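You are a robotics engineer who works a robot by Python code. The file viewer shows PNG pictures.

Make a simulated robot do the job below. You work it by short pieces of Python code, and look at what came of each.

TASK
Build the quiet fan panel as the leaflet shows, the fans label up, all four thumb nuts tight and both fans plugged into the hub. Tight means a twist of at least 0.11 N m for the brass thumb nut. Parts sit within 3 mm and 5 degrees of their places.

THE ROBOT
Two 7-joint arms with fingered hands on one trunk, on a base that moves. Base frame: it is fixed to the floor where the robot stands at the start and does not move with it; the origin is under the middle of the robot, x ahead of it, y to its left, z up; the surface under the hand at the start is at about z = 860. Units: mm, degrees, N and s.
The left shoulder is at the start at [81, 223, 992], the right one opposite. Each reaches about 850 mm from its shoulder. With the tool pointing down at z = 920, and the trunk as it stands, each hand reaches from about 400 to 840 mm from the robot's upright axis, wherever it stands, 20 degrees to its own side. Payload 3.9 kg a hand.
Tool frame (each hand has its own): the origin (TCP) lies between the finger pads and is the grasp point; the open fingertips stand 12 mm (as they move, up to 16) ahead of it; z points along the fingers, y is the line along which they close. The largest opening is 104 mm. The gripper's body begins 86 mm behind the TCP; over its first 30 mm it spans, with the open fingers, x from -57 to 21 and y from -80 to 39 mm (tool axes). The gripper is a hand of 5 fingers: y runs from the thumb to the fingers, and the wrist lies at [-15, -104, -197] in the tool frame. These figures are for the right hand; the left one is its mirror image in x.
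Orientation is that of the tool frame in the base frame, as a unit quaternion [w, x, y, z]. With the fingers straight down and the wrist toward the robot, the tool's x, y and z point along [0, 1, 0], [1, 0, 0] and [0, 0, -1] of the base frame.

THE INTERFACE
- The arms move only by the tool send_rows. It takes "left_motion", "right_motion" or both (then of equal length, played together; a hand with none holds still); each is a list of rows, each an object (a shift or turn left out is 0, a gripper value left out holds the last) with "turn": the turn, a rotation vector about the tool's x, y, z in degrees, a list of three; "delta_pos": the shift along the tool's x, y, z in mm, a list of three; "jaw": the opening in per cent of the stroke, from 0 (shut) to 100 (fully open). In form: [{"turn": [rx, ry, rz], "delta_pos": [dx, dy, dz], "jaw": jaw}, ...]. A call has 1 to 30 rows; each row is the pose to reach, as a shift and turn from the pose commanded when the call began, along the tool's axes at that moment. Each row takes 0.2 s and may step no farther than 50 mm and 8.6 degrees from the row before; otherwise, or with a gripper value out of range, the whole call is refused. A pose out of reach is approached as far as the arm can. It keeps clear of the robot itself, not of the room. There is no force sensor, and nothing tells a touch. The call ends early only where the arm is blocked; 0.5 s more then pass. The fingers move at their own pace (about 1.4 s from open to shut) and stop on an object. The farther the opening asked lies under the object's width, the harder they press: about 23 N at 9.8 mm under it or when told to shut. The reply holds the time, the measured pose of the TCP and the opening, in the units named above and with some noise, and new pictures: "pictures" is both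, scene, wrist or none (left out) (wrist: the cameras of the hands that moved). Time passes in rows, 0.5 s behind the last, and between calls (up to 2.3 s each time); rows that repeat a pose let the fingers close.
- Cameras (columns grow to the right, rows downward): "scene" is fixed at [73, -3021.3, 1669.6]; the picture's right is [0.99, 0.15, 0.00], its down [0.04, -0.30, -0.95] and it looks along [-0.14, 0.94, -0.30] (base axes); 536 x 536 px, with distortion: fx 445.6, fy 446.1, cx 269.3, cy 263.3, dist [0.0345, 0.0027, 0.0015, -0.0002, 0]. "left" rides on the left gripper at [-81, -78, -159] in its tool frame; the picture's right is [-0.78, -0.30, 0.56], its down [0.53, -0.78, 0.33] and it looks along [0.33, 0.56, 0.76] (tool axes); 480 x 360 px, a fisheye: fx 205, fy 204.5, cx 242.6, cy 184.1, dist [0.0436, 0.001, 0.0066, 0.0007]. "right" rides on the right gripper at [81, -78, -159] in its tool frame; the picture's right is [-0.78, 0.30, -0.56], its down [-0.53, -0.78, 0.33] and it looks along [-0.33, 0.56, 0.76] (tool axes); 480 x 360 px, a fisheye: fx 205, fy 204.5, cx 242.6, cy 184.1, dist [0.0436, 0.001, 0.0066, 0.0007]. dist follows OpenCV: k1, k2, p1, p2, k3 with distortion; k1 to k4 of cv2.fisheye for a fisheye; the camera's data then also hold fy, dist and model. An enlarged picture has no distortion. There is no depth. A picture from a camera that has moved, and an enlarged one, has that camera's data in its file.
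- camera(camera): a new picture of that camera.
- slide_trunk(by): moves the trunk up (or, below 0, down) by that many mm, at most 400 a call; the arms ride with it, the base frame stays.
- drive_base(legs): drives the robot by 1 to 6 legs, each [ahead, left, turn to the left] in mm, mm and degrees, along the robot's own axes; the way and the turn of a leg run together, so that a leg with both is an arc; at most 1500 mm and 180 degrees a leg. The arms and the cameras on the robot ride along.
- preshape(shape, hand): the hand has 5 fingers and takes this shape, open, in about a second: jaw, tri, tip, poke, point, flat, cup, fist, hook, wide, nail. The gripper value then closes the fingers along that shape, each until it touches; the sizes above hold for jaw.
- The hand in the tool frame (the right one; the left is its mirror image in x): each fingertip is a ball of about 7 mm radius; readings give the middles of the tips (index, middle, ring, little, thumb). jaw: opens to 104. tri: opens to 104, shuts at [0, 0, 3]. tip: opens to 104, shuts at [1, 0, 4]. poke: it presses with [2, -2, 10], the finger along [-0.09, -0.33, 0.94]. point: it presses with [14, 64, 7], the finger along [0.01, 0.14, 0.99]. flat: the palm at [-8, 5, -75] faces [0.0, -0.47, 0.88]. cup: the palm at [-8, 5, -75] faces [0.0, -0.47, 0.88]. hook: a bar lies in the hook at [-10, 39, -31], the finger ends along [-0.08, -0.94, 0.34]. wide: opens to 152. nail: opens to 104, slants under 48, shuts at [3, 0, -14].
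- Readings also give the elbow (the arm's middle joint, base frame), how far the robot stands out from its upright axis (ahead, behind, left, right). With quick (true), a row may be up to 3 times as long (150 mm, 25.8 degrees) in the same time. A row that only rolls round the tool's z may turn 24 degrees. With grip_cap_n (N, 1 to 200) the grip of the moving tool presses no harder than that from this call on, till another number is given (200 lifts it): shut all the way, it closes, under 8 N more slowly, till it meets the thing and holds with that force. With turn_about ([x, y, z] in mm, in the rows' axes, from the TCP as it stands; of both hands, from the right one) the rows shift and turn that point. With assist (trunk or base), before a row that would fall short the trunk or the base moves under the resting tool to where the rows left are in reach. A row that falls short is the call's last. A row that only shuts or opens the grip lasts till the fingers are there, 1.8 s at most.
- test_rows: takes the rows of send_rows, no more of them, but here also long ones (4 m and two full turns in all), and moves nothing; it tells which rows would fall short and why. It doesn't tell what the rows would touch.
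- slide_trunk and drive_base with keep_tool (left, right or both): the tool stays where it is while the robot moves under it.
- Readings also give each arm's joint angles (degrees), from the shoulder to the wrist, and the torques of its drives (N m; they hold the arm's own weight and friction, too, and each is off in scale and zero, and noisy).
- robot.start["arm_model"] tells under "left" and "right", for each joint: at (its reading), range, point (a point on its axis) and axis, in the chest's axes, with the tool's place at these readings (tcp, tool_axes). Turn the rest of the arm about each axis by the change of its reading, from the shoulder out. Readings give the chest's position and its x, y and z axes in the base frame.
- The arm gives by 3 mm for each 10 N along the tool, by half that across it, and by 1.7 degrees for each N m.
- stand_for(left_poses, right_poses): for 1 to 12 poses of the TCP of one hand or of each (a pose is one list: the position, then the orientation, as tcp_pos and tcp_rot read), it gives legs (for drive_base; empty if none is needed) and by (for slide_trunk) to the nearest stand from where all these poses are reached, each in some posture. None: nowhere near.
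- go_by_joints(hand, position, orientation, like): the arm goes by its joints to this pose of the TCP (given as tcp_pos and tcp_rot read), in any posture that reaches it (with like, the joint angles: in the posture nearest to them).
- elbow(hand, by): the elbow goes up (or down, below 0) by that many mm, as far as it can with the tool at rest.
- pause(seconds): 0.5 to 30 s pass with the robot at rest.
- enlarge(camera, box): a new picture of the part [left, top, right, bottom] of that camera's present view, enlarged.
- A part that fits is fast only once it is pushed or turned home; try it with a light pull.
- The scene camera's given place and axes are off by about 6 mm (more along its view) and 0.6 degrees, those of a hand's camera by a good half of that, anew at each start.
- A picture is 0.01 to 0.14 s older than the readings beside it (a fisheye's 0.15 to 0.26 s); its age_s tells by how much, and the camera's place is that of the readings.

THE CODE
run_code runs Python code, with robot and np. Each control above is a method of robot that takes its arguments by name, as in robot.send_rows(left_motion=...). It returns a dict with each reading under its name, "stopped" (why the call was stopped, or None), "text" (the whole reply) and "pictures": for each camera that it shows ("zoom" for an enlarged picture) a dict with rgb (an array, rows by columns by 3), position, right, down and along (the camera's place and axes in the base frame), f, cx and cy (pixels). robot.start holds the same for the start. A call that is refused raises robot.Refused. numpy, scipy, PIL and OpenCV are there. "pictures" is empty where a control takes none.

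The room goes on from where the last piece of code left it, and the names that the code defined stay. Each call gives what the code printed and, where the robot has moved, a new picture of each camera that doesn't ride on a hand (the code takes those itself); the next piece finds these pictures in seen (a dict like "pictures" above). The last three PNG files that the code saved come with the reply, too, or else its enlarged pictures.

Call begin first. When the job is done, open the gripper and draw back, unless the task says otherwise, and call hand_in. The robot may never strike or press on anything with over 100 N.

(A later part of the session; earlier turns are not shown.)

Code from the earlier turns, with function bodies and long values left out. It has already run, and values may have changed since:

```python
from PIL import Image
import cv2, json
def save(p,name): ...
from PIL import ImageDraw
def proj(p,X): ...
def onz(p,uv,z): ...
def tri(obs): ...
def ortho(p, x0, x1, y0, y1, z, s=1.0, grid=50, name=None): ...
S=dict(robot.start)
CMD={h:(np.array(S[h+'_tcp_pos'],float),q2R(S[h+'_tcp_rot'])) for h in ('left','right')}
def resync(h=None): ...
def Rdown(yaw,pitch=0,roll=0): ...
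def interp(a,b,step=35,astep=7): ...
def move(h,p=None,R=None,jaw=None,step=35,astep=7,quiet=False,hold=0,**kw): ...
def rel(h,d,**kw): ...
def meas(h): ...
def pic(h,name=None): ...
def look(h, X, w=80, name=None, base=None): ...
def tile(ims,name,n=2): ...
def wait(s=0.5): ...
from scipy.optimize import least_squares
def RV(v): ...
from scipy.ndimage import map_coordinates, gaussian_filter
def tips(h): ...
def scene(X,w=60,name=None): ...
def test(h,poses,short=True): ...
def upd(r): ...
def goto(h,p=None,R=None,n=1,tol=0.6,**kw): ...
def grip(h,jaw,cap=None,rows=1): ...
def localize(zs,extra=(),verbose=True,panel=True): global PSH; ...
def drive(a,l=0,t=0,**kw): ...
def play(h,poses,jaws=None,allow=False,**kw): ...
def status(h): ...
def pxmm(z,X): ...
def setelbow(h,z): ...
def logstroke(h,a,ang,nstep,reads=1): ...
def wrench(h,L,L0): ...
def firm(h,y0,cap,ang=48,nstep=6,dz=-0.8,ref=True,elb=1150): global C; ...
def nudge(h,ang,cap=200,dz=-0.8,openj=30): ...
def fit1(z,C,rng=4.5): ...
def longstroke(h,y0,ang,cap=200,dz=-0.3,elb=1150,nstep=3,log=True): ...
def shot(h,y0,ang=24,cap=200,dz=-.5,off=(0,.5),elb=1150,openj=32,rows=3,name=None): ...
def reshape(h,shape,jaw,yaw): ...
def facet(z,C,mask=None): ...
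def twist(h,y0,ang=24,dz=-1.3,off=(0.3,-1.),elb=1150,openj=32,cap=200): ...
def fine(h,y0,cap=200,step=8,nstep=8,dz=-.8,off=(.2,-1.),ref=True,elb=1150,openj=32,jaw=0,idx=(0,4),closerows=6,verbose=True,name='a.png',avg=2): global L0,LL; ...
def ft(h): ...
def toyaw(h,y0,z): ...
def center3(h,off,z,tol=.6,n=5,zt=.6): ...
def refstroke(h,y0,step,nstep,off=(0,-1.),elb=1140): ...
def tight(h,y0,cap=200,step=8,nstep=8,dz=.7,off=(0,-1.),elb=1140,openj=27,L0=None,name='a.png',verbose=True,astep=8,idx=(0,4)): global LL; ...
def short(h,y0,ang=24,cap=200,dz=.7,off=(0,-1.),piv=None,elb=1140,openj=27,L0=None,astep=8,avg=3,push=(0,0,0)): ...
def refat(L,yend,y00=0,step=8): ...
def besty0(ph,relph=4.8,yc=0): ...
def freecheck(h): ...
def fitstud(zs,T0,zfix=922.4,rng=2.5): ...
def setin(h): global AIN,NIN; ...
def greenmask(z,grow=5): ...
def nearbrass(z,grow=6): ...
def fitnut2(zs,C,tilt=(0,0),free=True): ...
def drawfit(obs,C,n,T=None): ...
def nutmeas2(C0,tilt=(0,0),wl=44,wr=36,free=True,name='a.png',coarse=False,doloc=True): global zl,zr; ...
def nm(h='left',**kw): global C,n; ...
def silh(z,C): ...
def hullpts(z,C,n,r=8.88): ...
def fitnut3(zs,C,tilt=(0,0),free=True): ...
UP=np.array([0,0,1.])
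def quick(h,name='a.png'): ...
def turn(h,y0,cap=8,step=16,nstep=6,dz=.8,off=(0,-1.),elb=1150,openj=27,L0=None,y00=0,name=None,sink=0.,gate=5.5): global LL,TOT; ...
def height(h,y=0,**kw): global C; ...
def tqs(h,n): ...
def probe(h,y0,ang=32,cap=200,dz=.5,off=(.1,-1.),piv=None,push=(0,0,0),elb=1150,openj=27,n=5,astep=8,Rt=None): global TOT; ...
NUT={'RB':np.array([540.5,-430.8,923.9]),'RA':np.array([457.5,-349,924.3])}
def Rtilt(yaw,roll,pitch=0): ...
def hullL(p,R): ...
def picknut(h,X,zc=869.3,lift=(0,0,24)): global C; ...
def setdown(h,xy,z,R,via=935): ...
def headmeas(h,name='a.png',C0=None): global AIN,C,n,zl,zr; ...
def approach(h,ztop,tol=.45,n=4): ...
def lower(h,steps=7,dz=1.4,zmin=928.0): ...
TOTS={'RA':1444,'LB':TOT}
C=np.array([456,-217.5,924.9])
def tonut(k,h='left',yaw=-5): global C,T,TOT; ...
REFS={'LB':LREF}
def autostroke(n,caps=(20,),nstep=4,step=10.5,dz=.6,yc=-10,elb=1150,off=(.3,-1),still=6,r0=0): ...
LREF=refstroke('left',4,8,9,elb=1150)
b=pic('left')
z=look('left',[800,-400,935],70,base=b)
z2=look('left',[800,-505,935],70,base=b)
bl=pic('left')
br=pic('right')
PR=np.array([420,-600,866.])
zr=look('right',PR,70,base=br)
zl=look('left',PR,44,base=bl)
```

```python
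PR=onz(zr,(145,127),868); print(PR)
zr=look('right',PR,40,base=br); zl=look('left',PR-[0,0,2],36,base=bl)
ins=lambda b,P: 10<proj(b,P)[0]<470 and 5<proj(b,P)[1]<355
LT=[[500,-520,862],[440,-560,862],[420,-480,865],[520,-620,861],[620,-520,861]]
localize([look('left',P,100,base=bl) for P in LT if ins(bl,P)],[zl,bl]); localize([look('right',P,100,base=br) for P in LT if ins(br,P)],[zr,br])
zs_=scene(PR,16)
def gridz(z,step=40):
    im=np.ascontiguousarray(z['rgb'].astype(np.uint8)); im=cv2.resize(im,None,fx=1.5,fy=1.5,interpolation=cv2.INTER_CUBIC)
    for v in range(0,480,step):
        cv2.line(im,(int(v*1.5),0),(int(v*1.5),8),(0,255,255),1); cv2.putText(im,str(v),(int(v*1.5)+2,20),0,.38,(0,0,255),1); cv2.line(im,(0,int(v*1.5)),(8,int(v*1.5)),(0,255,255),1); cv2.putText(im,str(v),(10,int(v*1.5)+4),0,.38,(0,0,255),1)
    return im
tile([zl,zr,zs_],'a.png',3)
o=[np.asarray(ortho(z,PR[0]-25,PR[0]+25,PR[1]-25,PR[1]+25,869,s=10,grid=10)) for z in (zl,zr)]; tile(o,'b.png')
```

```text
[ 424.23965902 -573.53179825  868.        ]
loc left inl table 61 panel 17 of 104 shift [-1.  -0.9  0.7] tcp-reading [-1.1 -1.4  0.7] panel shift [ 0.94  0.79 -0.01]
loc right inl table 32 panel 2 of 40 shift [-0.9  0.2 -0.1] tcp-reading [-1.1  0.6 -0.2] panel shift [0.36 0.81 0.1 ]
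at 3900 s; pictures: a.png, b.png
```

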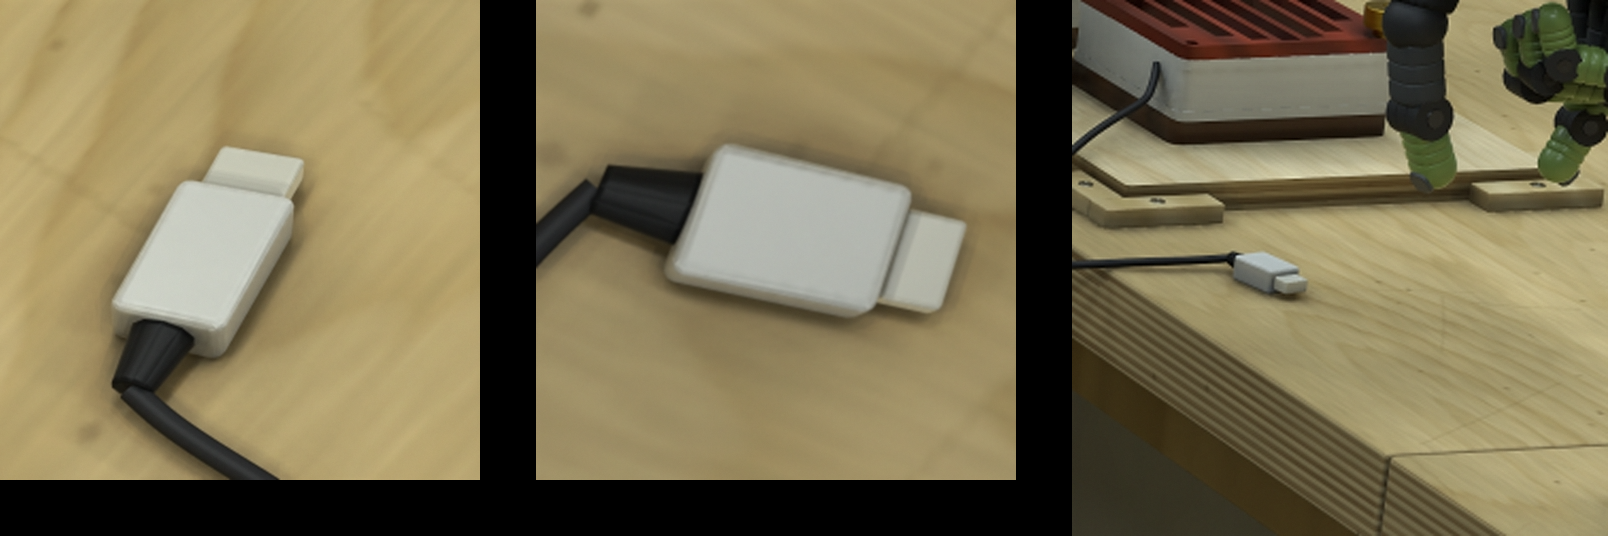

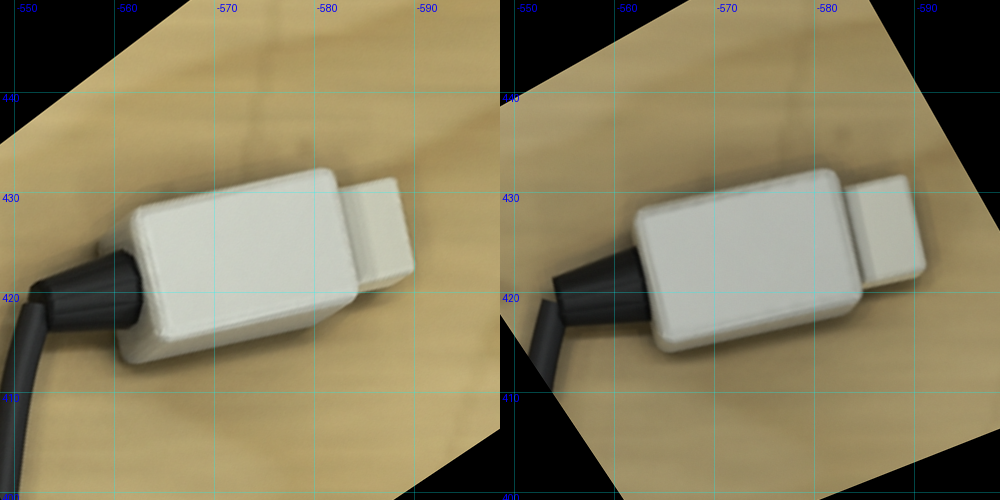

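```python
resync()
goto('left',[450,-250,965],Rdown(-20,0),n=0,step=20)
goto('right',[500,-560,975],Rdown(10,-5),n=0,step=20,quiet=True); goto('right',[490,-520,960],Rdown(15,-5),n=0,step=20); wait(.5)
bl=pic('left'); br=pic('right'); H=np.array([426,-328,890.])
zl=look('left',H,90,base=bl); zr=look('right',H,66,base=br)
LT=[[420,-430,870],[440,-480,868],[500,-520,862],[620,-400,862],[600,-480,865]]
localize([look('left',P,100,base=bl) for P in LT if ins(bl,P)],[zl,bl]); localize([look('right',P,100,base=br) for P in LT if ins(br,P)],[zr,br])
tile([zl,zr],'a.png')
o=[np.asarray(ortho(z,408,444,-372,-284,890,s=10,grid=10)) for z in (zl,zr)]; tile(o,'b.png',1)
```

```text
left t 3901.8 pos [ 448.  -251.1  966.7] err [-2.  -1.1  1.7] [ 0.   0.  -0.1] yaw -20.1 gap 30.2 J [92, 42, -94, 110, 58, -62, 55] elb [ 218   74 1186]
right t 3905.3 pos [ 492.  -516.9  958. ] err [ 2.   3.1 -2. ] [0.1 0.  0.3] yaw 15.3 gap 32.7 J [102, 47, -111, 107, -125, 49, -116] elb [ 215 -805 1224]
loc left inl table 92 panel 24 of 199 shift [-0.9  0.   1. ] tcp-reading [-1.  -0.4  1.4] panel shift [ 0.82  0.77 -0.  ]
loc right inl table 39 panel 23 of 95 shift [-0.3 -0.2  0.6] tcp-reading [-0.1 -0.1  0.8] panel shift [0.64 0.7  0.07]
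at 3906 s; pictures: scene, a.png, b.png
```

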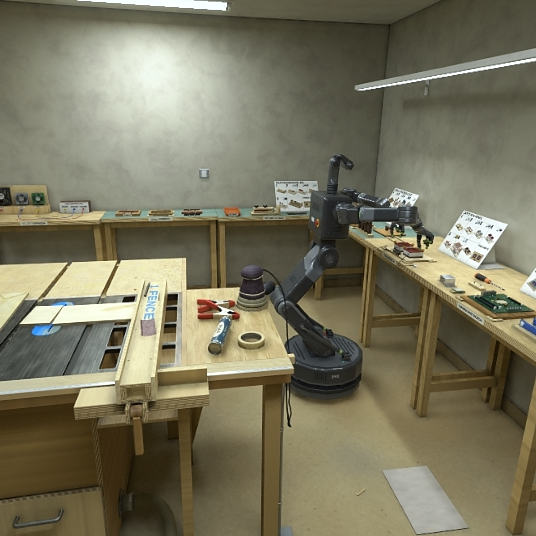

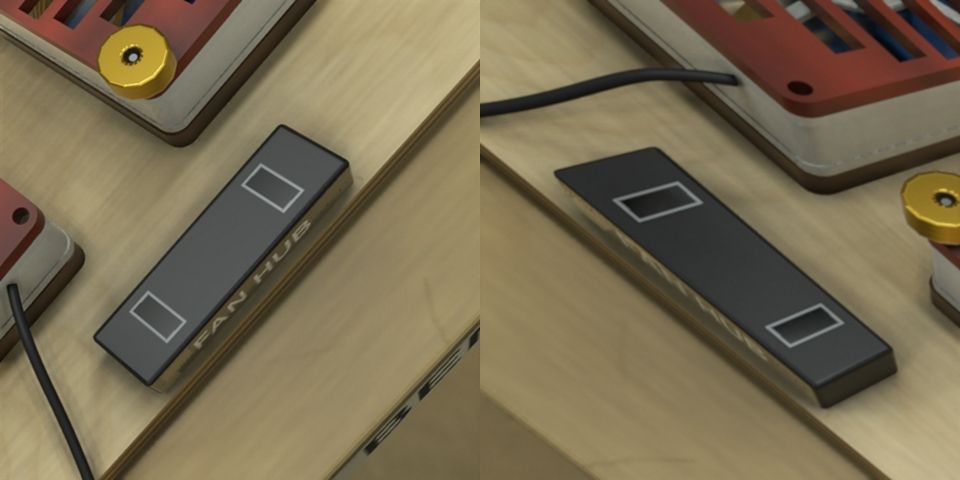

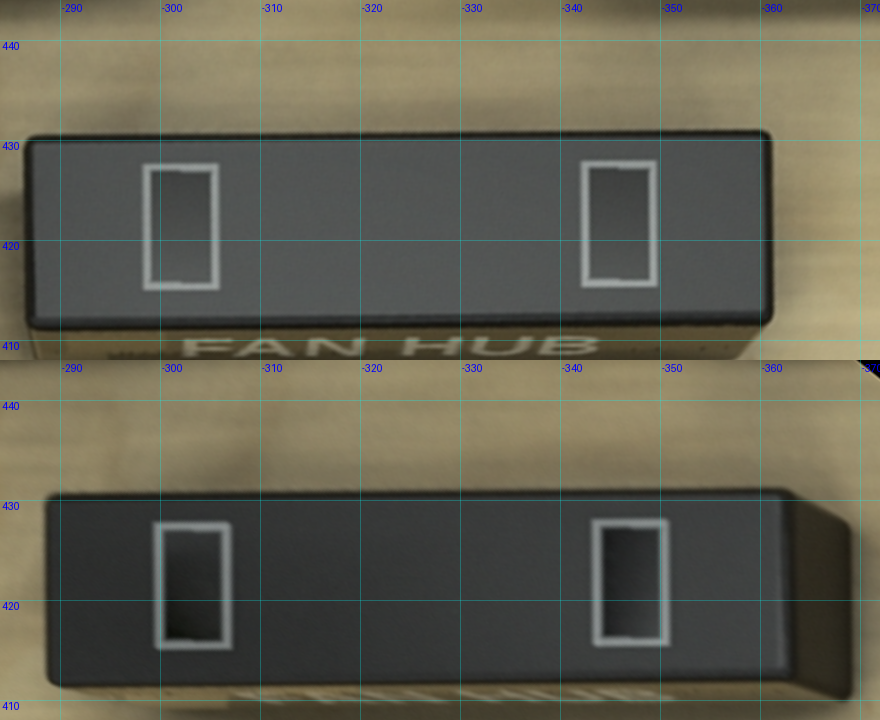

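```python
PORT={}
for k,(a,b) in {'L':((421.3,-302.1),(421.4,-303.2)),'R':((421.6,-345.9),(421.7,-347.1))}.items():
    PORT[k],res=tri([(zl,proj(zl,[*a,890])),(zr,proj(zr,[*b,890]))]); print(k,PORT[k],res)
resync(); goto('right',[470,-560,1060],Rdown(0,0),n=0,step=20,jaw=13,quiet=True)
goto('left',[540,-300,965],Rdown(-30,-10),n=0,step=20,quiet=True); wait(1)
def profile(h,cam,w=90,s=5):
    p,R=meas(h); b=pic(cam); z=look(cam,p+R@[0,0,-35],w,base=b)
    ys=np.arange(-70,70,1/s); zs=np.arange(-90,20,1/s); X=p+ys[None,:,None]*R[:,1]+zs[:,None,None]*R[:,2]
    uv=proj(z,X).astype(np.float32); im=cv2.remap(z['rgb'].astype(np.uint8),uv[...,0],uv[...,1],cv2.INTER_CUBIC)
    I=Image.fromarray(im); d=ImageDraw.Draw(I,'RGBA')
    for y in range(-60,70,10): d.line([((y+70)*s,0),((y+70)*s,110*s)],fill=(0,255,255,60)); d.text(((y+70)*s+2,2),str(y),fill=(255,0,0,255))
    for zz in range(-80,20,10): d.line([(0,(zz+90)*s),(140*s,(zz+90)*s)],fill=(0,255,255,60)); d.text((2,(zz+90)*s),str(zz),fill=(255,0,0,255))
    for f in S[h+'_fingertips']: d.ellipse([(f[1]+70)*s-3,(f[2]+90)*s-3,(f[1]+70)*s+3,(f[2]+90)*s+3],fill=(255,0,255,255))
    print('cam in tool',np.round(R.T@(b['position']-p)),S[h+'_fingertips'],S[h+'_finger_gap'],proj(b,p)); return np.asarray(I)
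im1=profile('right','left',110); im1s=profile('right','scene',40); tile([im1,im1s],'a.png')
```

```text
L [ 421.74792701 -302.10155884  888.4833631 ] [0.03 0.03]
R [ 422.09473724 -346.2116474   888.31320704] [0.04 0.04]
cam in tool [237. -61. -56.] [[-0.1, 14.1, 3.4], [-7.8, -4.1, -48.0], [-24.9, -6.4, -54.8], [-36.8, -7.9, -61.9], [0.3, -15.3, 2.7]] 12.8 [396.19889657 -30.21954872]
cam in tool [-2339. -1328.  -603.] [[-0.1, 14.1, 3.4], [-7.8, -4.1, -48.0], [-24.9, -6.4, -54.8], [-36.8, -7.9, -61.9], [0.3, -15.3, 2.7]] 12.8 [428.98965317 233.31079109]
at 3910 s; pictures: scene, a.png
```

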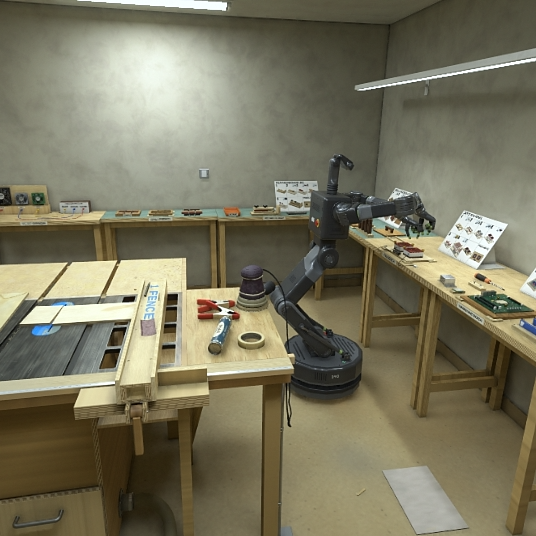

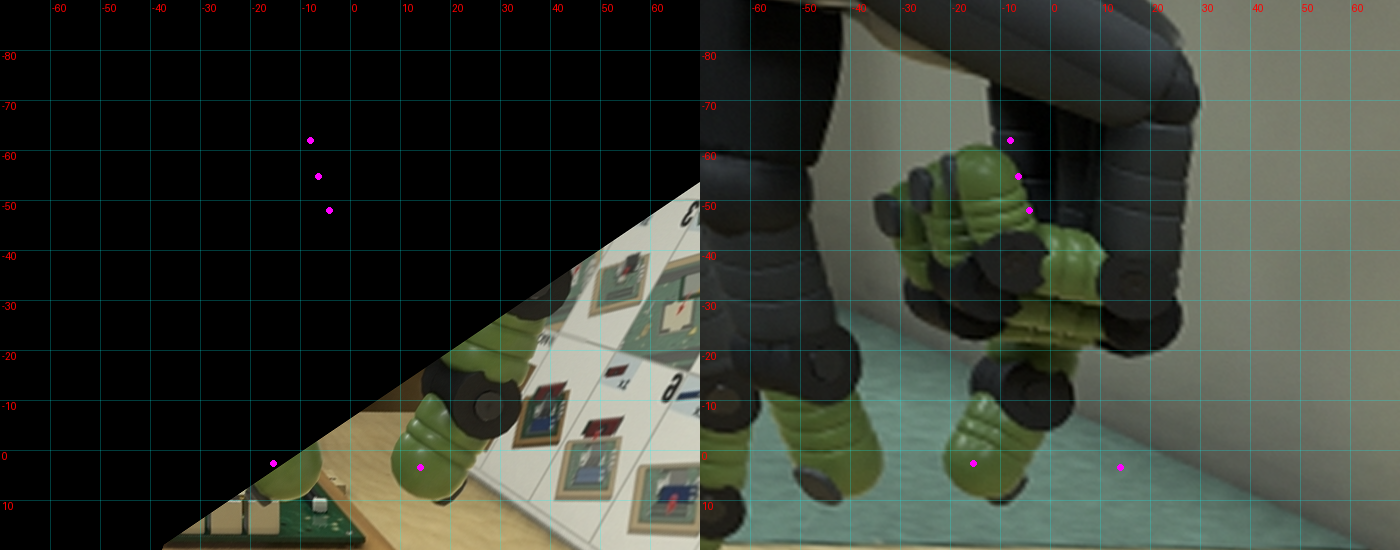

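```python
upd(robot.preshape(shape='nail',hand='right')); resync('right'); ims=[]
for j in (24,13,6):
    grip('right',j); p,R=meas('right'); z=scene(p+R@[0,-20,-25],30); ims.append(z); print(S['right_fingertips'],S['right_finger_gap'],pxmm(z,p))
tile(ims,'a.png',3)
```

```text
right t 3913.6 pos [ 467.1 -560.  1060. ] err [0.  0.1 0. ] [0. 0. 0.] yaw -0.0 gap 25.7 J [116, 50, -107, 110, -108, 68, -114] elb [ 186 -819 1275]
[[2.7, 20.1, -14.2], [-8.5, -4.7, -48.6], [-25.7, -7.0, -55.0], [-35.7, -8.0, -62.4], [1.8, -19.9, -15.9]] 25.7 2.7210884756253626
right t 3914.9 pos [ 467.1 -560.1 1060. ] err [0. 0. 0.] [0. 0. 0.] yaw -0.0 gap 13.5 J [116, 50, -107, 110, -108, 68, -114] elb [ 186 -819 1275]
[[3.1, 11.8, -16.1], [-8.5, -4.7, -48.6], [-24.3, -6.6, -56.3], [-35.9, -7.3, -62.8], [3.3, -13.8, -15.6]] 13.5 2.7211873422950412
right t 3916.1 pos [ 467.1 -560.1 1060. ] err [0. 0. 0.] [0. 0. 0.] yaw -0.0 gap 6.6 J [116, 50, -107, 110, -108, 68, -114] elb [ 186 -819 1275]
[[4.2, 9.7, -14.5], [-8.8, -4.5, -47.0], [-24.3, -6.6, -56.3], [-36.2, -8.8, -62.6], [2.2, -9.4, -16.1]] 6.6 2.7211873422950412
at 3916 s; pictures: scene, a.png
```

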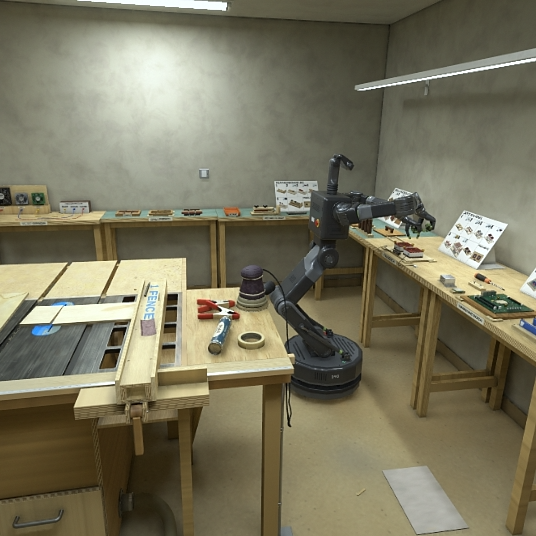

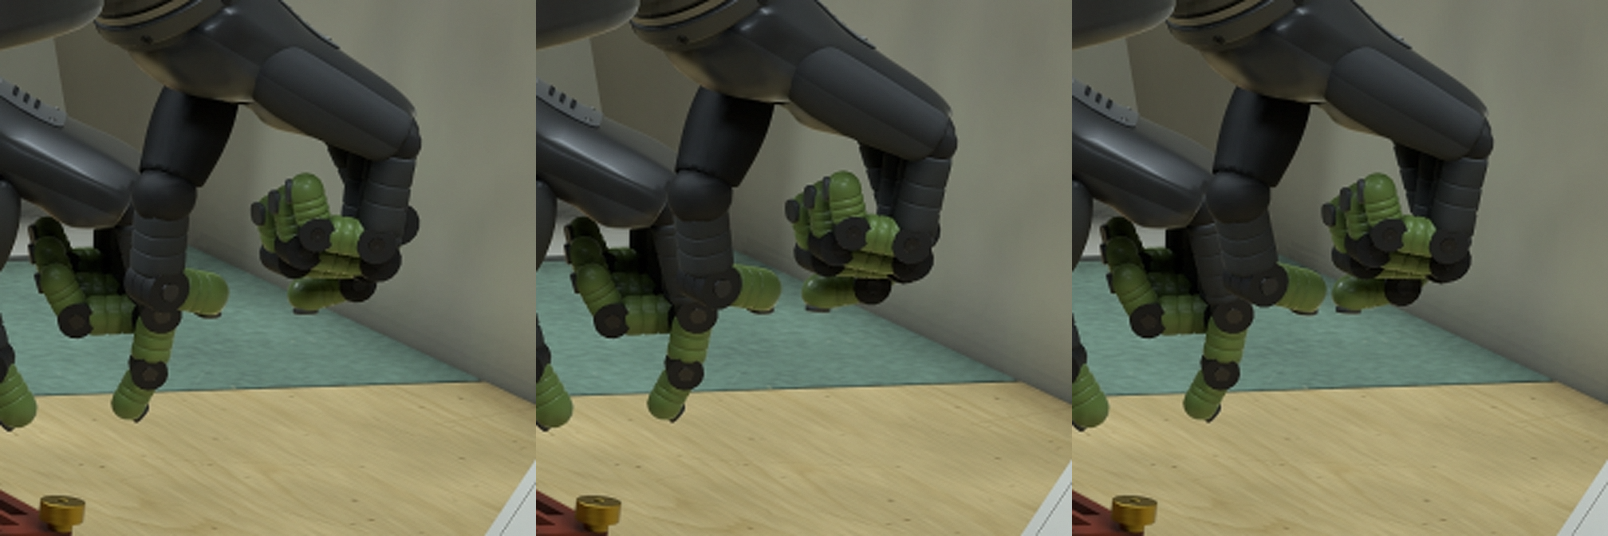

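```python
def plugframe(nyaw,gam):
    n_=np.array([np.cos(np.radians(nyaw)),np.sin(np.radians(nyaw)),0]); u0=np.array([-n_[1],n_[0],0]); g=np.radians(gam)
    t_=UP*np.cos(g)+u0*np.sin(g); u=u0*np.cos(g)-UP*np.sin(g); return n_,u,t_
def RB_left(n_,u,t_,rho):
    r=np.radians(rho); z=n_*np.cos(r)+u*np.sin(r); return np.c_[np.cross(t_,z),t_,z]
for gam in (20,35):
    for nyaw in (-80,):
        n_,u,t_=plugframe(nyaw,gam); P=np.array([420,-520,975.]); RA_=Rdown(nyaw+90,gam); RB_=RB_left(n_,u,t_,30)
        print(gam,np.round(RA_[:,2]+t_,2),'wristB',np.round(P+RB_@[15,-104,-197]),'camB',np.round(P+RB_@[-81,-78,-159]),'wristA',np.round(P+RA_@[-15,-104,-197]),'camA',np.round(P+RA_@[81,-78,-159]))
        test('right',[(np.array([425,-578,900.]),Rdown(11.7)),(np.array([425,-578,852.]),Rdown(11.7)),(P,RA_)])
        test('left',[(P-RB_[:,2]*120+[0,0,30],RB_),(P,RB_),(np.array([420,-400,980.]),Rtilt(-90,30)),(np.array([422,-346,905.]),Rtilt(-90,30))])
```

```text
20 [0. 0. 0.] wristB [ 275. -365.  907.] camB [ 238. -453.  953.] wristA [ 393. -540. 1196.] camA [ 387. -444. 1151.]
every row is in reach
every row is in reach
35 [ 0.  0. -0.] wristB [ 261. -367.  939.] camB [ 238. -453.  997.] wristA [ 450. -530. 1196.] camA [ 433. -435. 1150.]
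every row is in reach
every row is in reach
at 3916 s; pictures: scene
```

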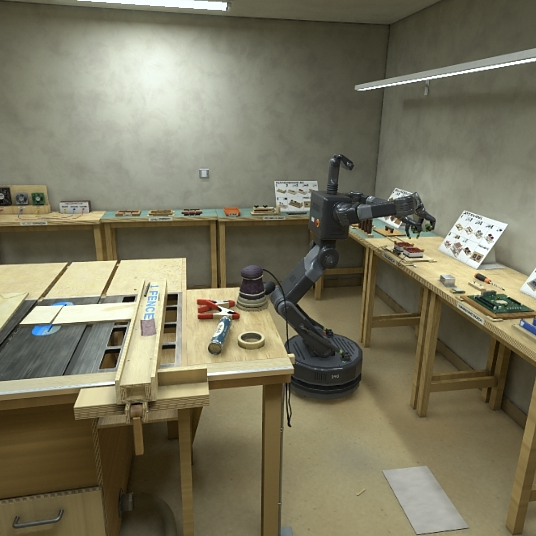

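```python
PB=dict(L=20.3,W=13.4,H=8.4,tl=7.5,tw=9.6,th=4.6)
def plug_edges(P,n_,t_,parts='bts'):
    u=np.cross(t_,n_); L,W,H=PB['L']/2,PB['W']/2,PB['H']/2; E=[]
    def box(x0,x1,w,h):
        c=[P+n_*x+u*y+t_*z for x in (x0,x1) for y in (-w,w) for z in (-h,h)]
        for i in range(8):
            for b in (1,2,4):
                if not i&b: E.append((c[i],c[i|b]))
    box(-L,L,W,H); box(L,L+PB['tl'],PB['tw']/2,PB['th']/2); E.append((P-n_*L,P-n_*(L+9))); return E
def drawplug(z,P,n_,t_,col=(255,0,255),extra=()):
    im=np.ascontiguousarray(z['rgb'].astype(np.uint8))
    for a,b in list(plug_edges(P,n_,t_))+list(extra):
        a,b=proj(z,a),proj(z,b); cv2.line(im,tuple((a*16).astype(int)),tuple((b*16).astype(int)),col,1,cv2.LINE_AA,4)
    return im
resync(); goto('left',[470,-370,965],Rdown(-20,0),n=0,step=20,quiet=True)
PC=np.array([423.9,-573.2,864.7]); n_,u,t_=plugframe(-78.3,0); G=PC+5*n_
RA_=Rdown(11.7); pinA=np.array([2.5,-.3,-15.3])
goto('right',np.r_[G[:2],930]-RA_@pinA,RA_,n=0,jaw=23,step=20,quiet=True)
goto('right',np.r_[G[:2],882]-RA_@pinA,RA_,n=1,step=10); wait(.5)
def both_look(X,wl=36,wr=44,LT=None):
    global zl,zr,bl,br
    bl=pic('left'); br=pic('right'); zl=look('left',X,wl,base=bl); zr=look('right',X,wr,base=br)
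    if LT:
        localize([look('left',P,100,base=bl) for P in LT if ins(bl,P)],[zl,bl]); localize([look('right',P,100,base=br) for P in LT if ins(br,P)],[zr,br])
LTR=[[500,-520,862],[440,-560,862],[420,-480,865],[520,-620,861],[620,-520,861]]
both_look(PC+[0,0,8],50,56,LTR); tile([drawplug(z,PC,n_,t_) for z in (zl,zr)],'a.png'); print(tips('right')[[0,4]],G)
```

```text
right t 3922.3 pos [ 426.1 -579.5  867.2] err [0.4 1.  0.5] [-0.2 -0.1 -0.1] yaw 11.6 gap 23.4 J [95, 57, -116, 116, -137, 48, -109] elb [ 172 -850 1185]
loc left inl table 50 panel 21 of 111 shift [-0.6 -0.5  0.2] tcp-reading [-0.6 -0.5  0.1] panel shift [0.59 0.63 0.1 ]
loc right inl table 22 panel 0 of 25 shift [-0.6 -0.3 -0.7] tcp-reading [-0.6 -0.6 -0.7] panel shift [-0.23  0.48 -0.04]
[[ 444.1 -572.4  881.6]
 [ 405.7 -580.2  881.8]] [ 424.91393648 -578.09611405  864.7       ]
at 3923 s; pictures: scene, a.png
```

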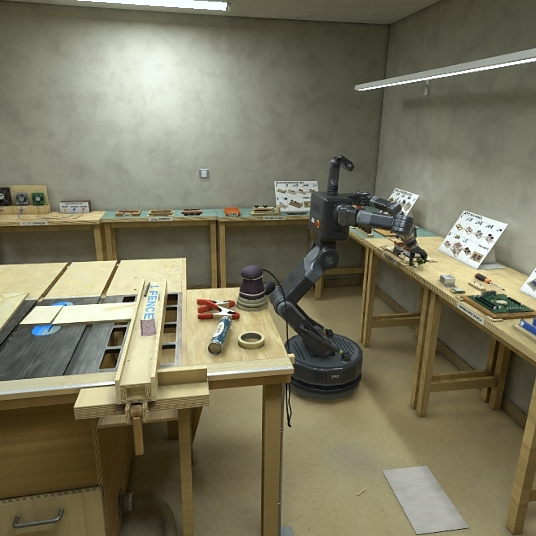

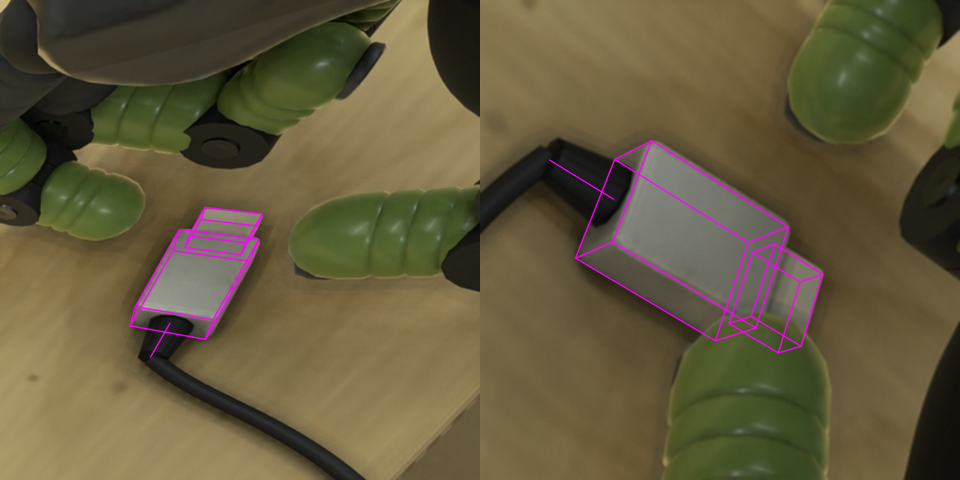

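```python
def tipmid(h): t=tips(h); return (t[0]+t[4])/2
def servo_tips(h,X,tol=.6,n=4,step=3):
    for i in range(n):
        d=np.array(X)-tipmid(h)
        if np.linalg.norm(d[:2])<tol and abs(d[2])<tol: break
        rel(h,d*(1 if i==0 else .8),step=step,hold=2,quiet=True)
    print('tips',tips(h)[[0,4]].tolist(),'err',np.round(meas(h)[0]-CMD[h][0],1),ft(h).tolist())
off=np.array([.6,.6,0])
servo_tips('right',np.r_[G[:2],872]+off,tol=.8)
servo_tips('right',np.r_[G[:2],868.3]+off,n=2)
rel('right',[0,0,-1.2],hold=2,quiet=True); print(tips('right')[[0,4]].tolist(),meas('right')[0]-CMD['right'][0],ft('right').tolist())
both_look(PC+[0,0,4],50,56); tile([drawplug(z,PC,n_,t_) for z in (zl,zr)]+[scene(PC+[0,0,15],20)],'a.png',3)
```

```text
tips [[444.8, -574.7, 872.2], [406.4, -582.5, 872.4]] err [ 1.3 -0.8  0.9] [[3.5, 19.1, -14.4], [3.5, -20.1, -14.6]]
tips [[444.5, -575.4, 868.1], [406.5, -583.5, 870.2]] err [ 0.5 -1.4  1.1] [[2.3, 19.3, -13.0], [2.0, -19.6, -15.1]]
[[444.1, -574.3, 867.6], [406.4, -582.0, 867.6]] [ 0.35285876  0.14312797 -0.26      ] [[2.0, 18.9, -15.1], [2.0, -19.6, -15.1]]
at 3929 s; pictures: scene, a.png
```

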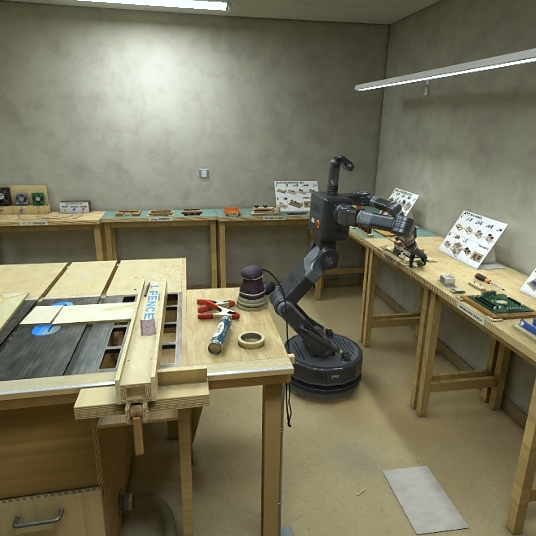

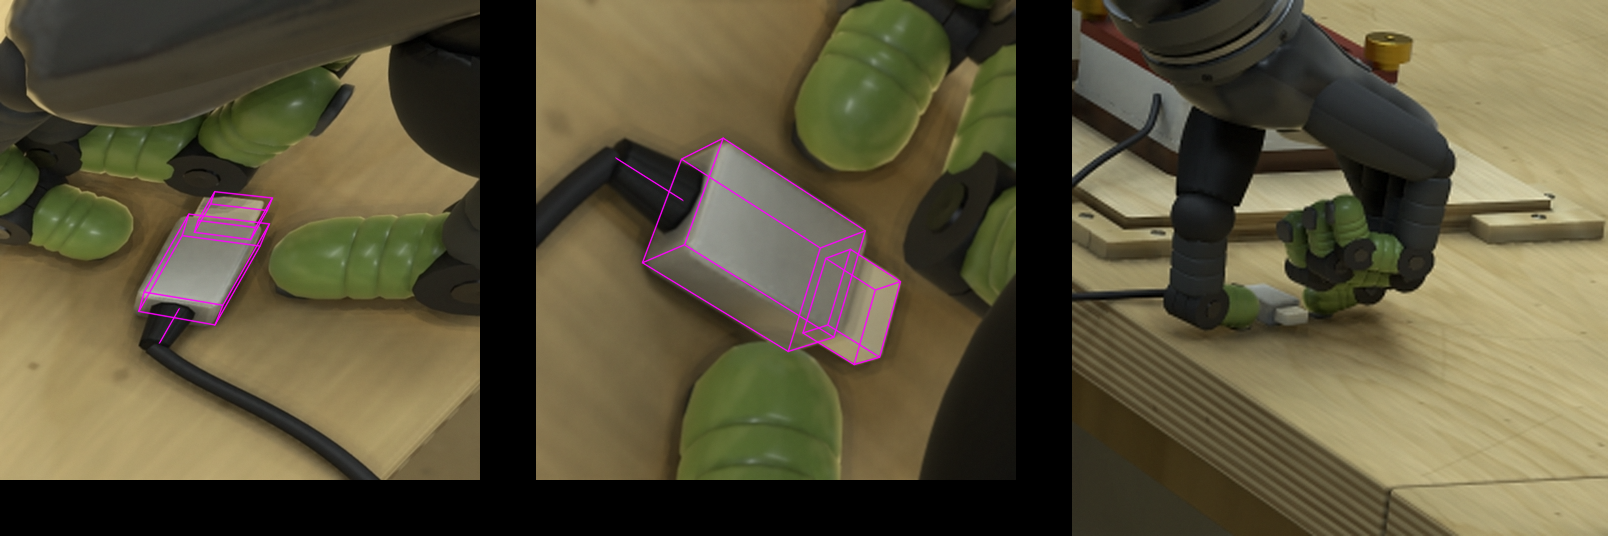

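```python
rel('right',[0,0,-.7],hold=1,quiet=True)
play('right',[CMD['right']]*4,[0]*4,grip_cap_n=5); print(ft('right').tolist(),S['right_finger_gap'])
rel('right',[0,0,20],step=6,hold=1); print(ft('right').tolist(),S['right_finger_gap']); wait(.5)
X=PC+[0,0,20]; both_look(X,50,56); tile([drawplug(z,X,n_,t_) for z in (zl,zr)]+[scene(X,20)],'a.png',3)
```

```text
[[3.4, 10.9, -13.6], [3.6, -14.1, -15.8]] 11.2
right t 3932.5 pos [ 427.1 -579.5  871.1] err [ 1.5  0.7 -1. ] [-0.3 -0.1 -0.1] yaw 11.6 gap 9.6 J [95, 57, -116, 116, -136, 48, -110] elb [ 171 -847 1183]
[[3.3, 10.7, -12.5], [3.1, -14.6, -15.3]] 9.6
at 3933 s; pictures: scene, a.png
```

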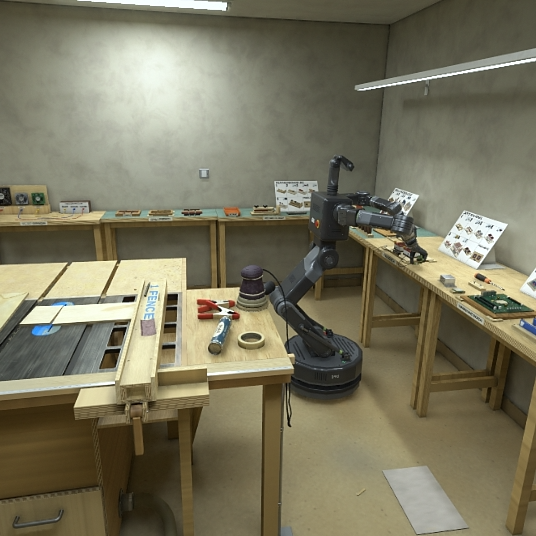

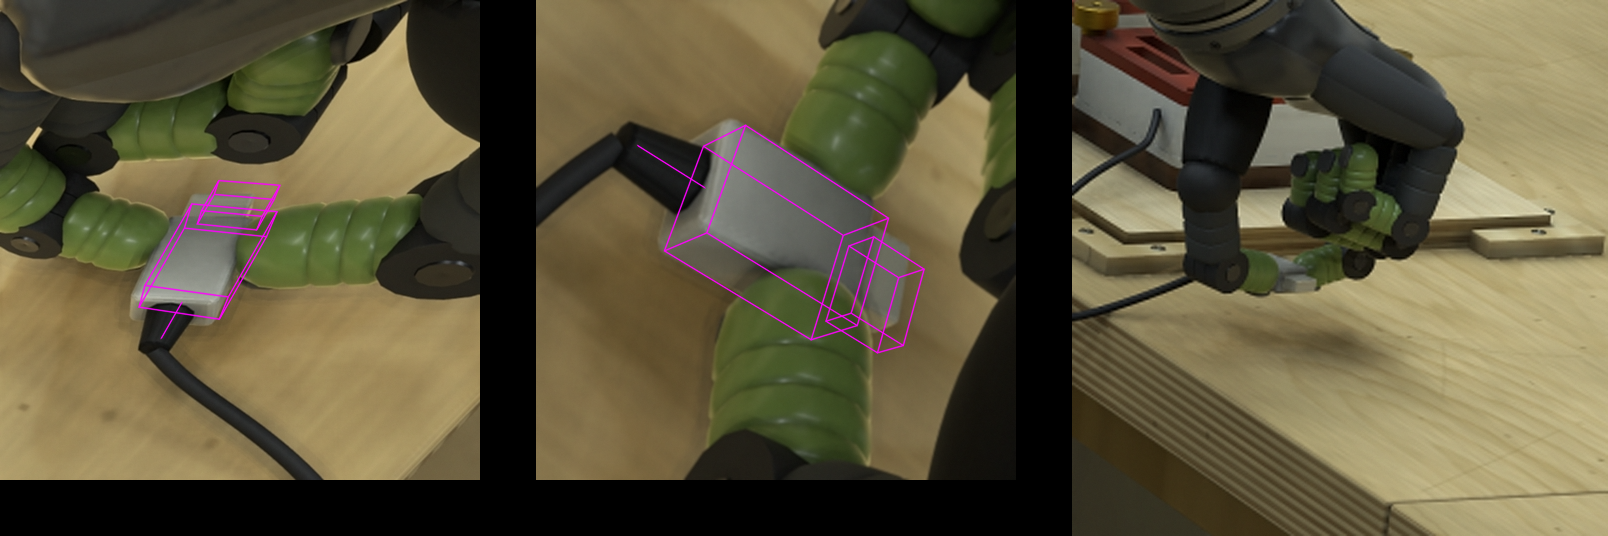

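```python
def chamf(x0,x1,w,h,c):
    out=[]
    for x,sx in ((x0,1),(x1,-1)):
        for y in (-1,1):
            for z in (-1,1):
                for k in range(3):
                    d=[c*.7,c*.7,c*.7]; d[k]=0; out.append([x+sx*d[0],y*(w-d[1]),z*(h-d[2])])
    return np.array(out)
from scipy.spatial import ConvexHull
def plugparts(): return [chamf(-PB['L']/2,PB['L']/2,PB['W']/2,PB['H']/2,1.0),chamf(PB['L']/2-1,PB['L']/2+PB['tl'],PB['tw']/2,PB['th']/2,.4)]
def whitemask(z):
    im=gaussian_filter(z['rgb'].astype(float),(.8,.8,0)); r,g,b=im[...,0],im[...,1],im[...,2]
    m=(b>.66*g)&(im.mean(2)>62)&(r>.8*g)&(r<1.12*g)
    return cv2.morphologyEx(m.astype(np.uint8),cv2.MORPH_OPEN,np.ones((3,3),np.uint8))
def plugfit(zs,P,Rp,name='a.png',pri=(.02,.01),near=3.0,verbose=True,extra=()):
    # Rp columns: nose, width, thickness
    parts=plugparts(); Es=[]; ks=[pxmm(z,P) for z in zs]
    for z in zs:
        cs,_=cv2.findContours(whitemask(z),cv2.RETR_EXTERNAL,cv2.CHAIN_APPROX_NONE); c=np.vstack([c[:,0,:] for c in cs if len(c)>40] or [np.zeros((1,2),int)])
        gm=greenmask(z,6); ok=~gm[c[:,1],c[:,0]]&(c.min(1)>2)&(c.max(1)<z['rgb'].shape[0]-3); Es.append(c[ok][::2].astype(float))
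    def dist(z,E,k,P1,R1):
        ds=[]
        for Q in parts:
            H=ConvexHull(proj(z,P1+Q@R1.T)).equations; ds.append((E@H[:,:2].T+H[:,2]).max(1))
        return (np.minimum(*ds)+.5)/k
    w=np.zeros(6); un=lambda w:(P+w[:3],RV(np.radians(w[3:]))@Rp)
    for fs,gate in ((1.,near+2),(.5,near),(.2,1.2)):
        sel=[E[abs(dist(z,E,k,*un(w)))<gate] for z,E,k in zip(zs,Es,ks)]
        f=lambda w:np.r_[np.concatenate([dist(z,E,k,*un(w)) for z,E,k in zip(zs,sel,ks)]),w[:3]*pri[0],w[3:]*pri[1]]
        r=least_squares(f,w,loss='cauchy',f_scale=fs,x_scale=[1,1,1,5,5,5],diff_step=None,method='trf',max_nfev=40); w=r.x
    P1,R1=un(w); ims=[]
    for z,E in zip(zs,sel):
        im=drawplug(z,P1,R1[:,0],R1[:,2],extra=extra)
        for q in E: cv2.circle(im,(int(q[0]*16),int(q[1]*16)),10,(0,255,255),-1,cv2.LINE_AA,4)
        ims.append(im)
    if name: tile(ims,name,len(ims))
    if verbose: print('plug',np.round(P1,1),'n',np.round(R1[:,0],2),'t',np.round(R1[:,2],2),'moved',np.round(w,1),'pts',[len(E) for E in sel],'res %.2f'%np.median(abs(r.fun)))
    return P1,R1
def Rplug(n_,t_): return np.c_[n_,np.cross(t_,n_),t_]
Pp,Rp=plugfit([zl,zr],X,Rplug(n_,t_),name='b.png')
p,R=meas('right'); PinA=(R.T@(Pp-p),R.T@Rp); print(np.round(PinA[0],1),np.round(PinA[1],2))
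n2,u2,t2=plugframe(-80,35); PH_=np.array([420,-520,975.]); RB_=RB_left(n2,u2,t2,30)
resync('left'); goto('left',[450,-320,1020],Rdown(-35,-15),n=0,jaw=30,quiet=True)
goto('left',PH_-RB_[:,2]*110+[0,25,15],RB_,n=0,step=25,astep=6)
rel('right',[0,5,30],step=8,quiet=True)
RAt=Rplug(n2,t2)@PinA[1].T
move('right',PH_-RAt@PinA[0],RAt,step=10,astep=4,hold=2); wait(.5)
both_look(PH_,56,56); tile([bl,br,zl,zr],'a.png'); print(ft('right').tolist())
```

```text
plug [ 424.7 -571.5  884.2] n [ 0.26 -0.97 -0.01] t [-0.08 -0.03  1.  ] moved [ 0.8  1.7 -0.5  1.7 -4.9  3.4] pts [109, 199] res 0.29
[  8.2  -0.7 -13.1] [[-1.    0.06 -0.02]
 [ 0.06  0.99 -0.09]
 [ 0.02 -0.09 -1.  ]]
left t 3937.1 pos [ 358.2 -409.8 1021.4] err [-0.9 -0.8 -0.1] [ 0.   0.  -0.3] yaw 9.7 gap 31.8 J [23, 30, -59, 125, -56, -31, 113] elb [ 83  14 912]
right t 3940.9 pos [ 415.4 -527.8  964.7] err [ 2.   1.9 -0.2] [-0.1 -0.2 -0.2] yaw 5.1 gap 10.2 J [105, 33, -110, 86, -77, 82, -136] elb [ 257 -742 1243]
[[3.4, 10.8, -13.3], [3.1, -14.6, -15.3]]
at 3944 s; pictures: scene, b.png, a.png
```

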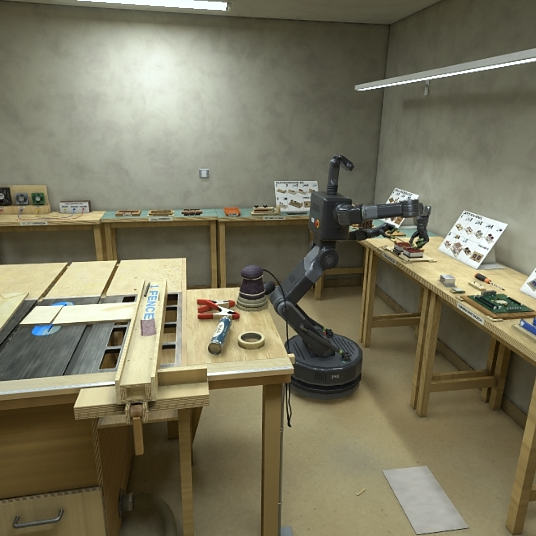

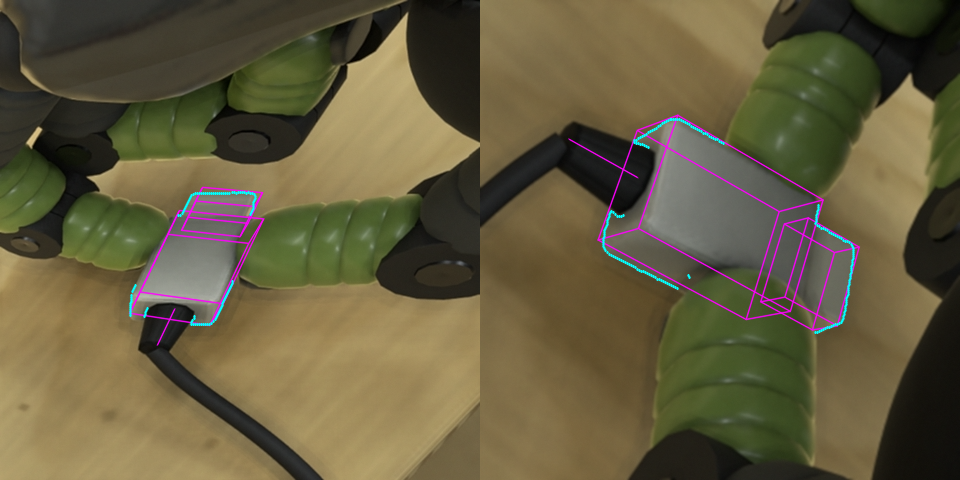

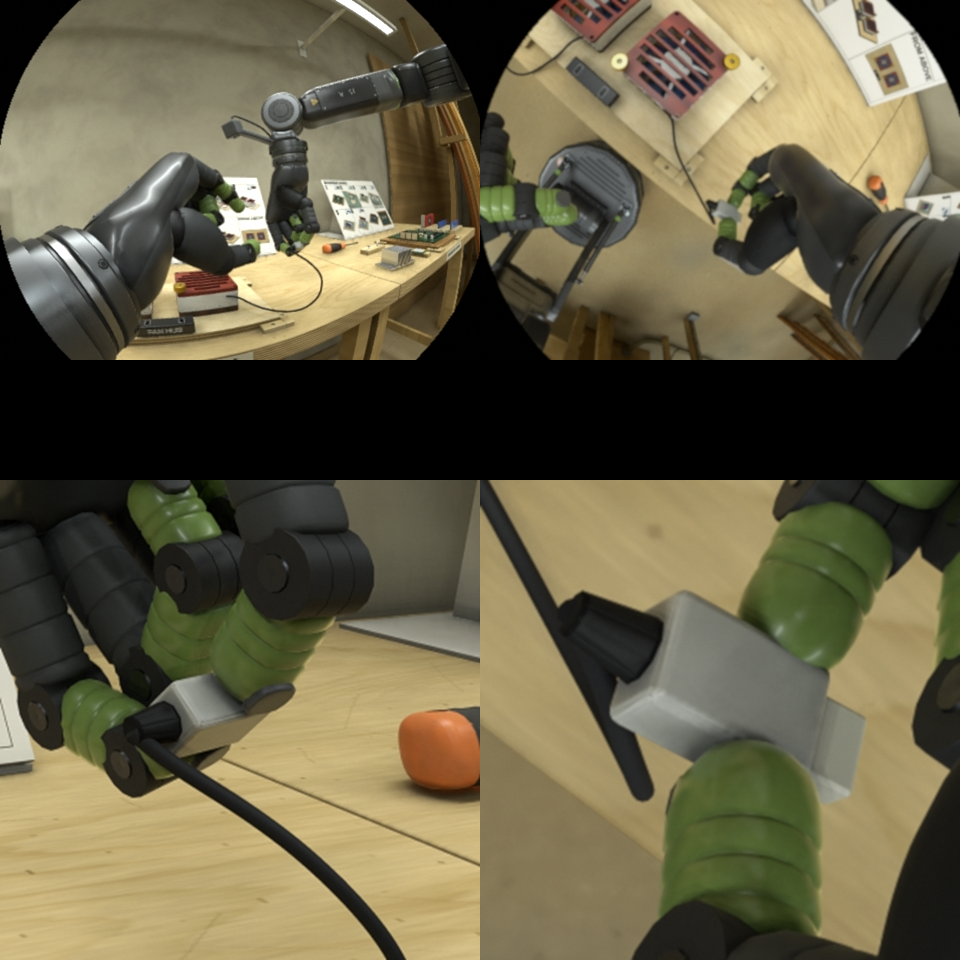

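```python
setelbow('left',1060); resync('left')
rel('right',[0,-60,0],step=8,hold=2); wait(.5)
PH_=PH_+[0,-60,0]
both_look(PH_,56,56); tile([bl,br,zl,scene(PH_+[0,40,-40],60)],'a.png'); print(ft('right').tolist()); status('left')
```

```text
right t 3947.7 pos [ 414.3 -587.9  965.1] err [0.9 1.8 0.2] [-0.1 -0.2 -0.2] yaw 5.1 gap 10.2 J [107, 40, -112, 87, -78, 82, -142] elb [ 233 -778 1242]
[[3.4, 10.8, -13.3], [3.1, -14.6, -15.3]]
left t 3948.2 pos [ 359.  -409.3 1020.7] err [ 0.  -0.3  0.1] [ 0.1 -0.1 -0.1] yaw 9.7 gap 31.8 J [66, 35, -105, 125, -58, -64, 141] elb [ 214   39 1052]
at 3948 s; pictures: scene, a.png
```

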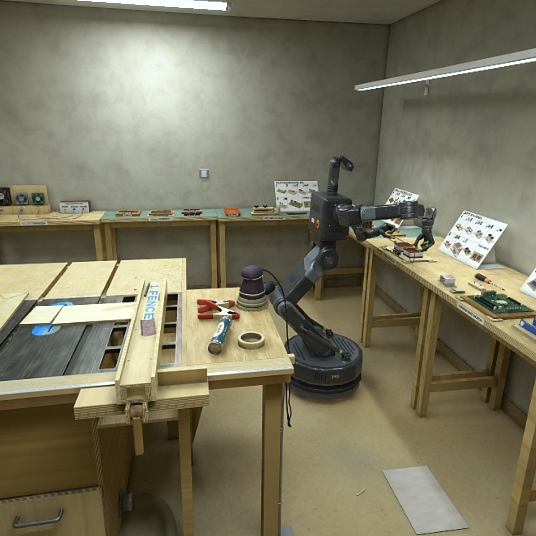

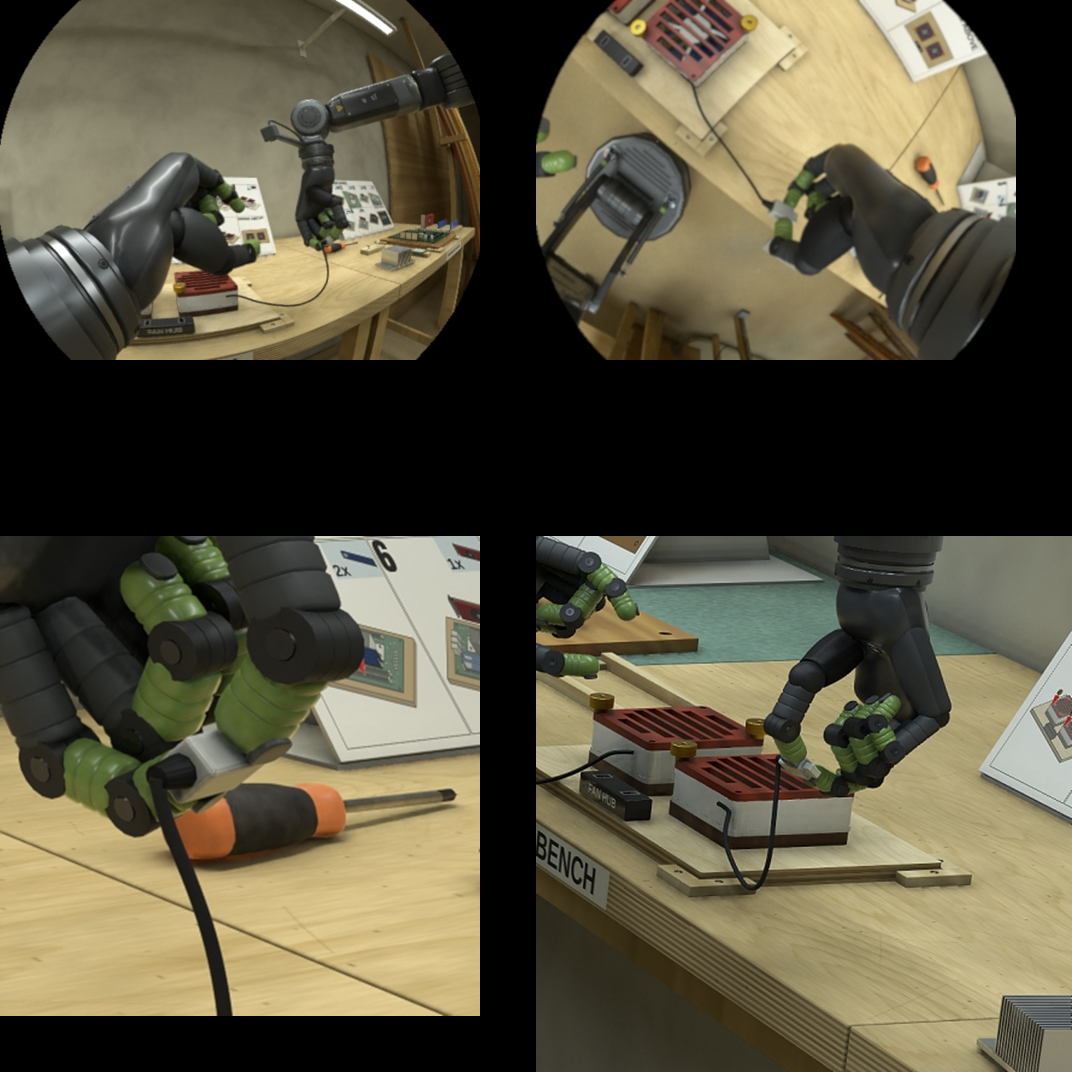

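```python
RI=Rtilt(-90,30)
def route(a,b,step=40,astep=8): return interp(a,b,step,astep)
resync(); pre=PH_-RB_[:,2]*45
ps=route(CMD['left'],(PH_,RB_),80,30)+route((PH_,RB_),(np.array([400,-440,975.]),RI),60,12)+route((np.array([400,-440,975.]),RI),(np.array([422,-346,905.]),RI),60,12)
test('left',ps)
goto('left',pre-RB_[:,2]*25,RB_,n=0,step=20,jaw=25,quiet=True); goto('left',pre,RB_,n=1,step=10); wait(.5)
both_look(PH_,60,70); p,R=meas('right')
Pp,Rp=plugfit([zl,zr],p+R@PinA[0],R@PinA[1],name='a.png'); tile([bl,br],'b.png')
pl,Rl=meas('left'); print('in B',np.round(Rl.T@(Pp-pl),1),np.round(Rl.T@Rp,2))
```

```text
every row is in reach
left t 3952.4 pos [ 395.7 -544.8  990.4] err [0.6 0.  2.5] [ 0.1  0.1 -0.2] yaw 9.7 gap 23.2 J [62, 10, -102, 101, -54, -64, 140] elb [ 251  -94 1016]
plug [ 421.2 -582.9  972.7] n [ 0.49 -0.83  0.25] t [-0.19  0.18  0.96] moved [ -0.1  -3.3  -3.2   0.1 -41.5  24.7] pts [170, 184] res 0.48
in B [ 1.3 -3.8 49. ] [[-0.34  0.81 -0.48]
 [ 0.4   0.59  0.7 ]
 [ 0.85  0.04 -0.53]]
at 3953 s; pictures: scene, a.png, b.png
```

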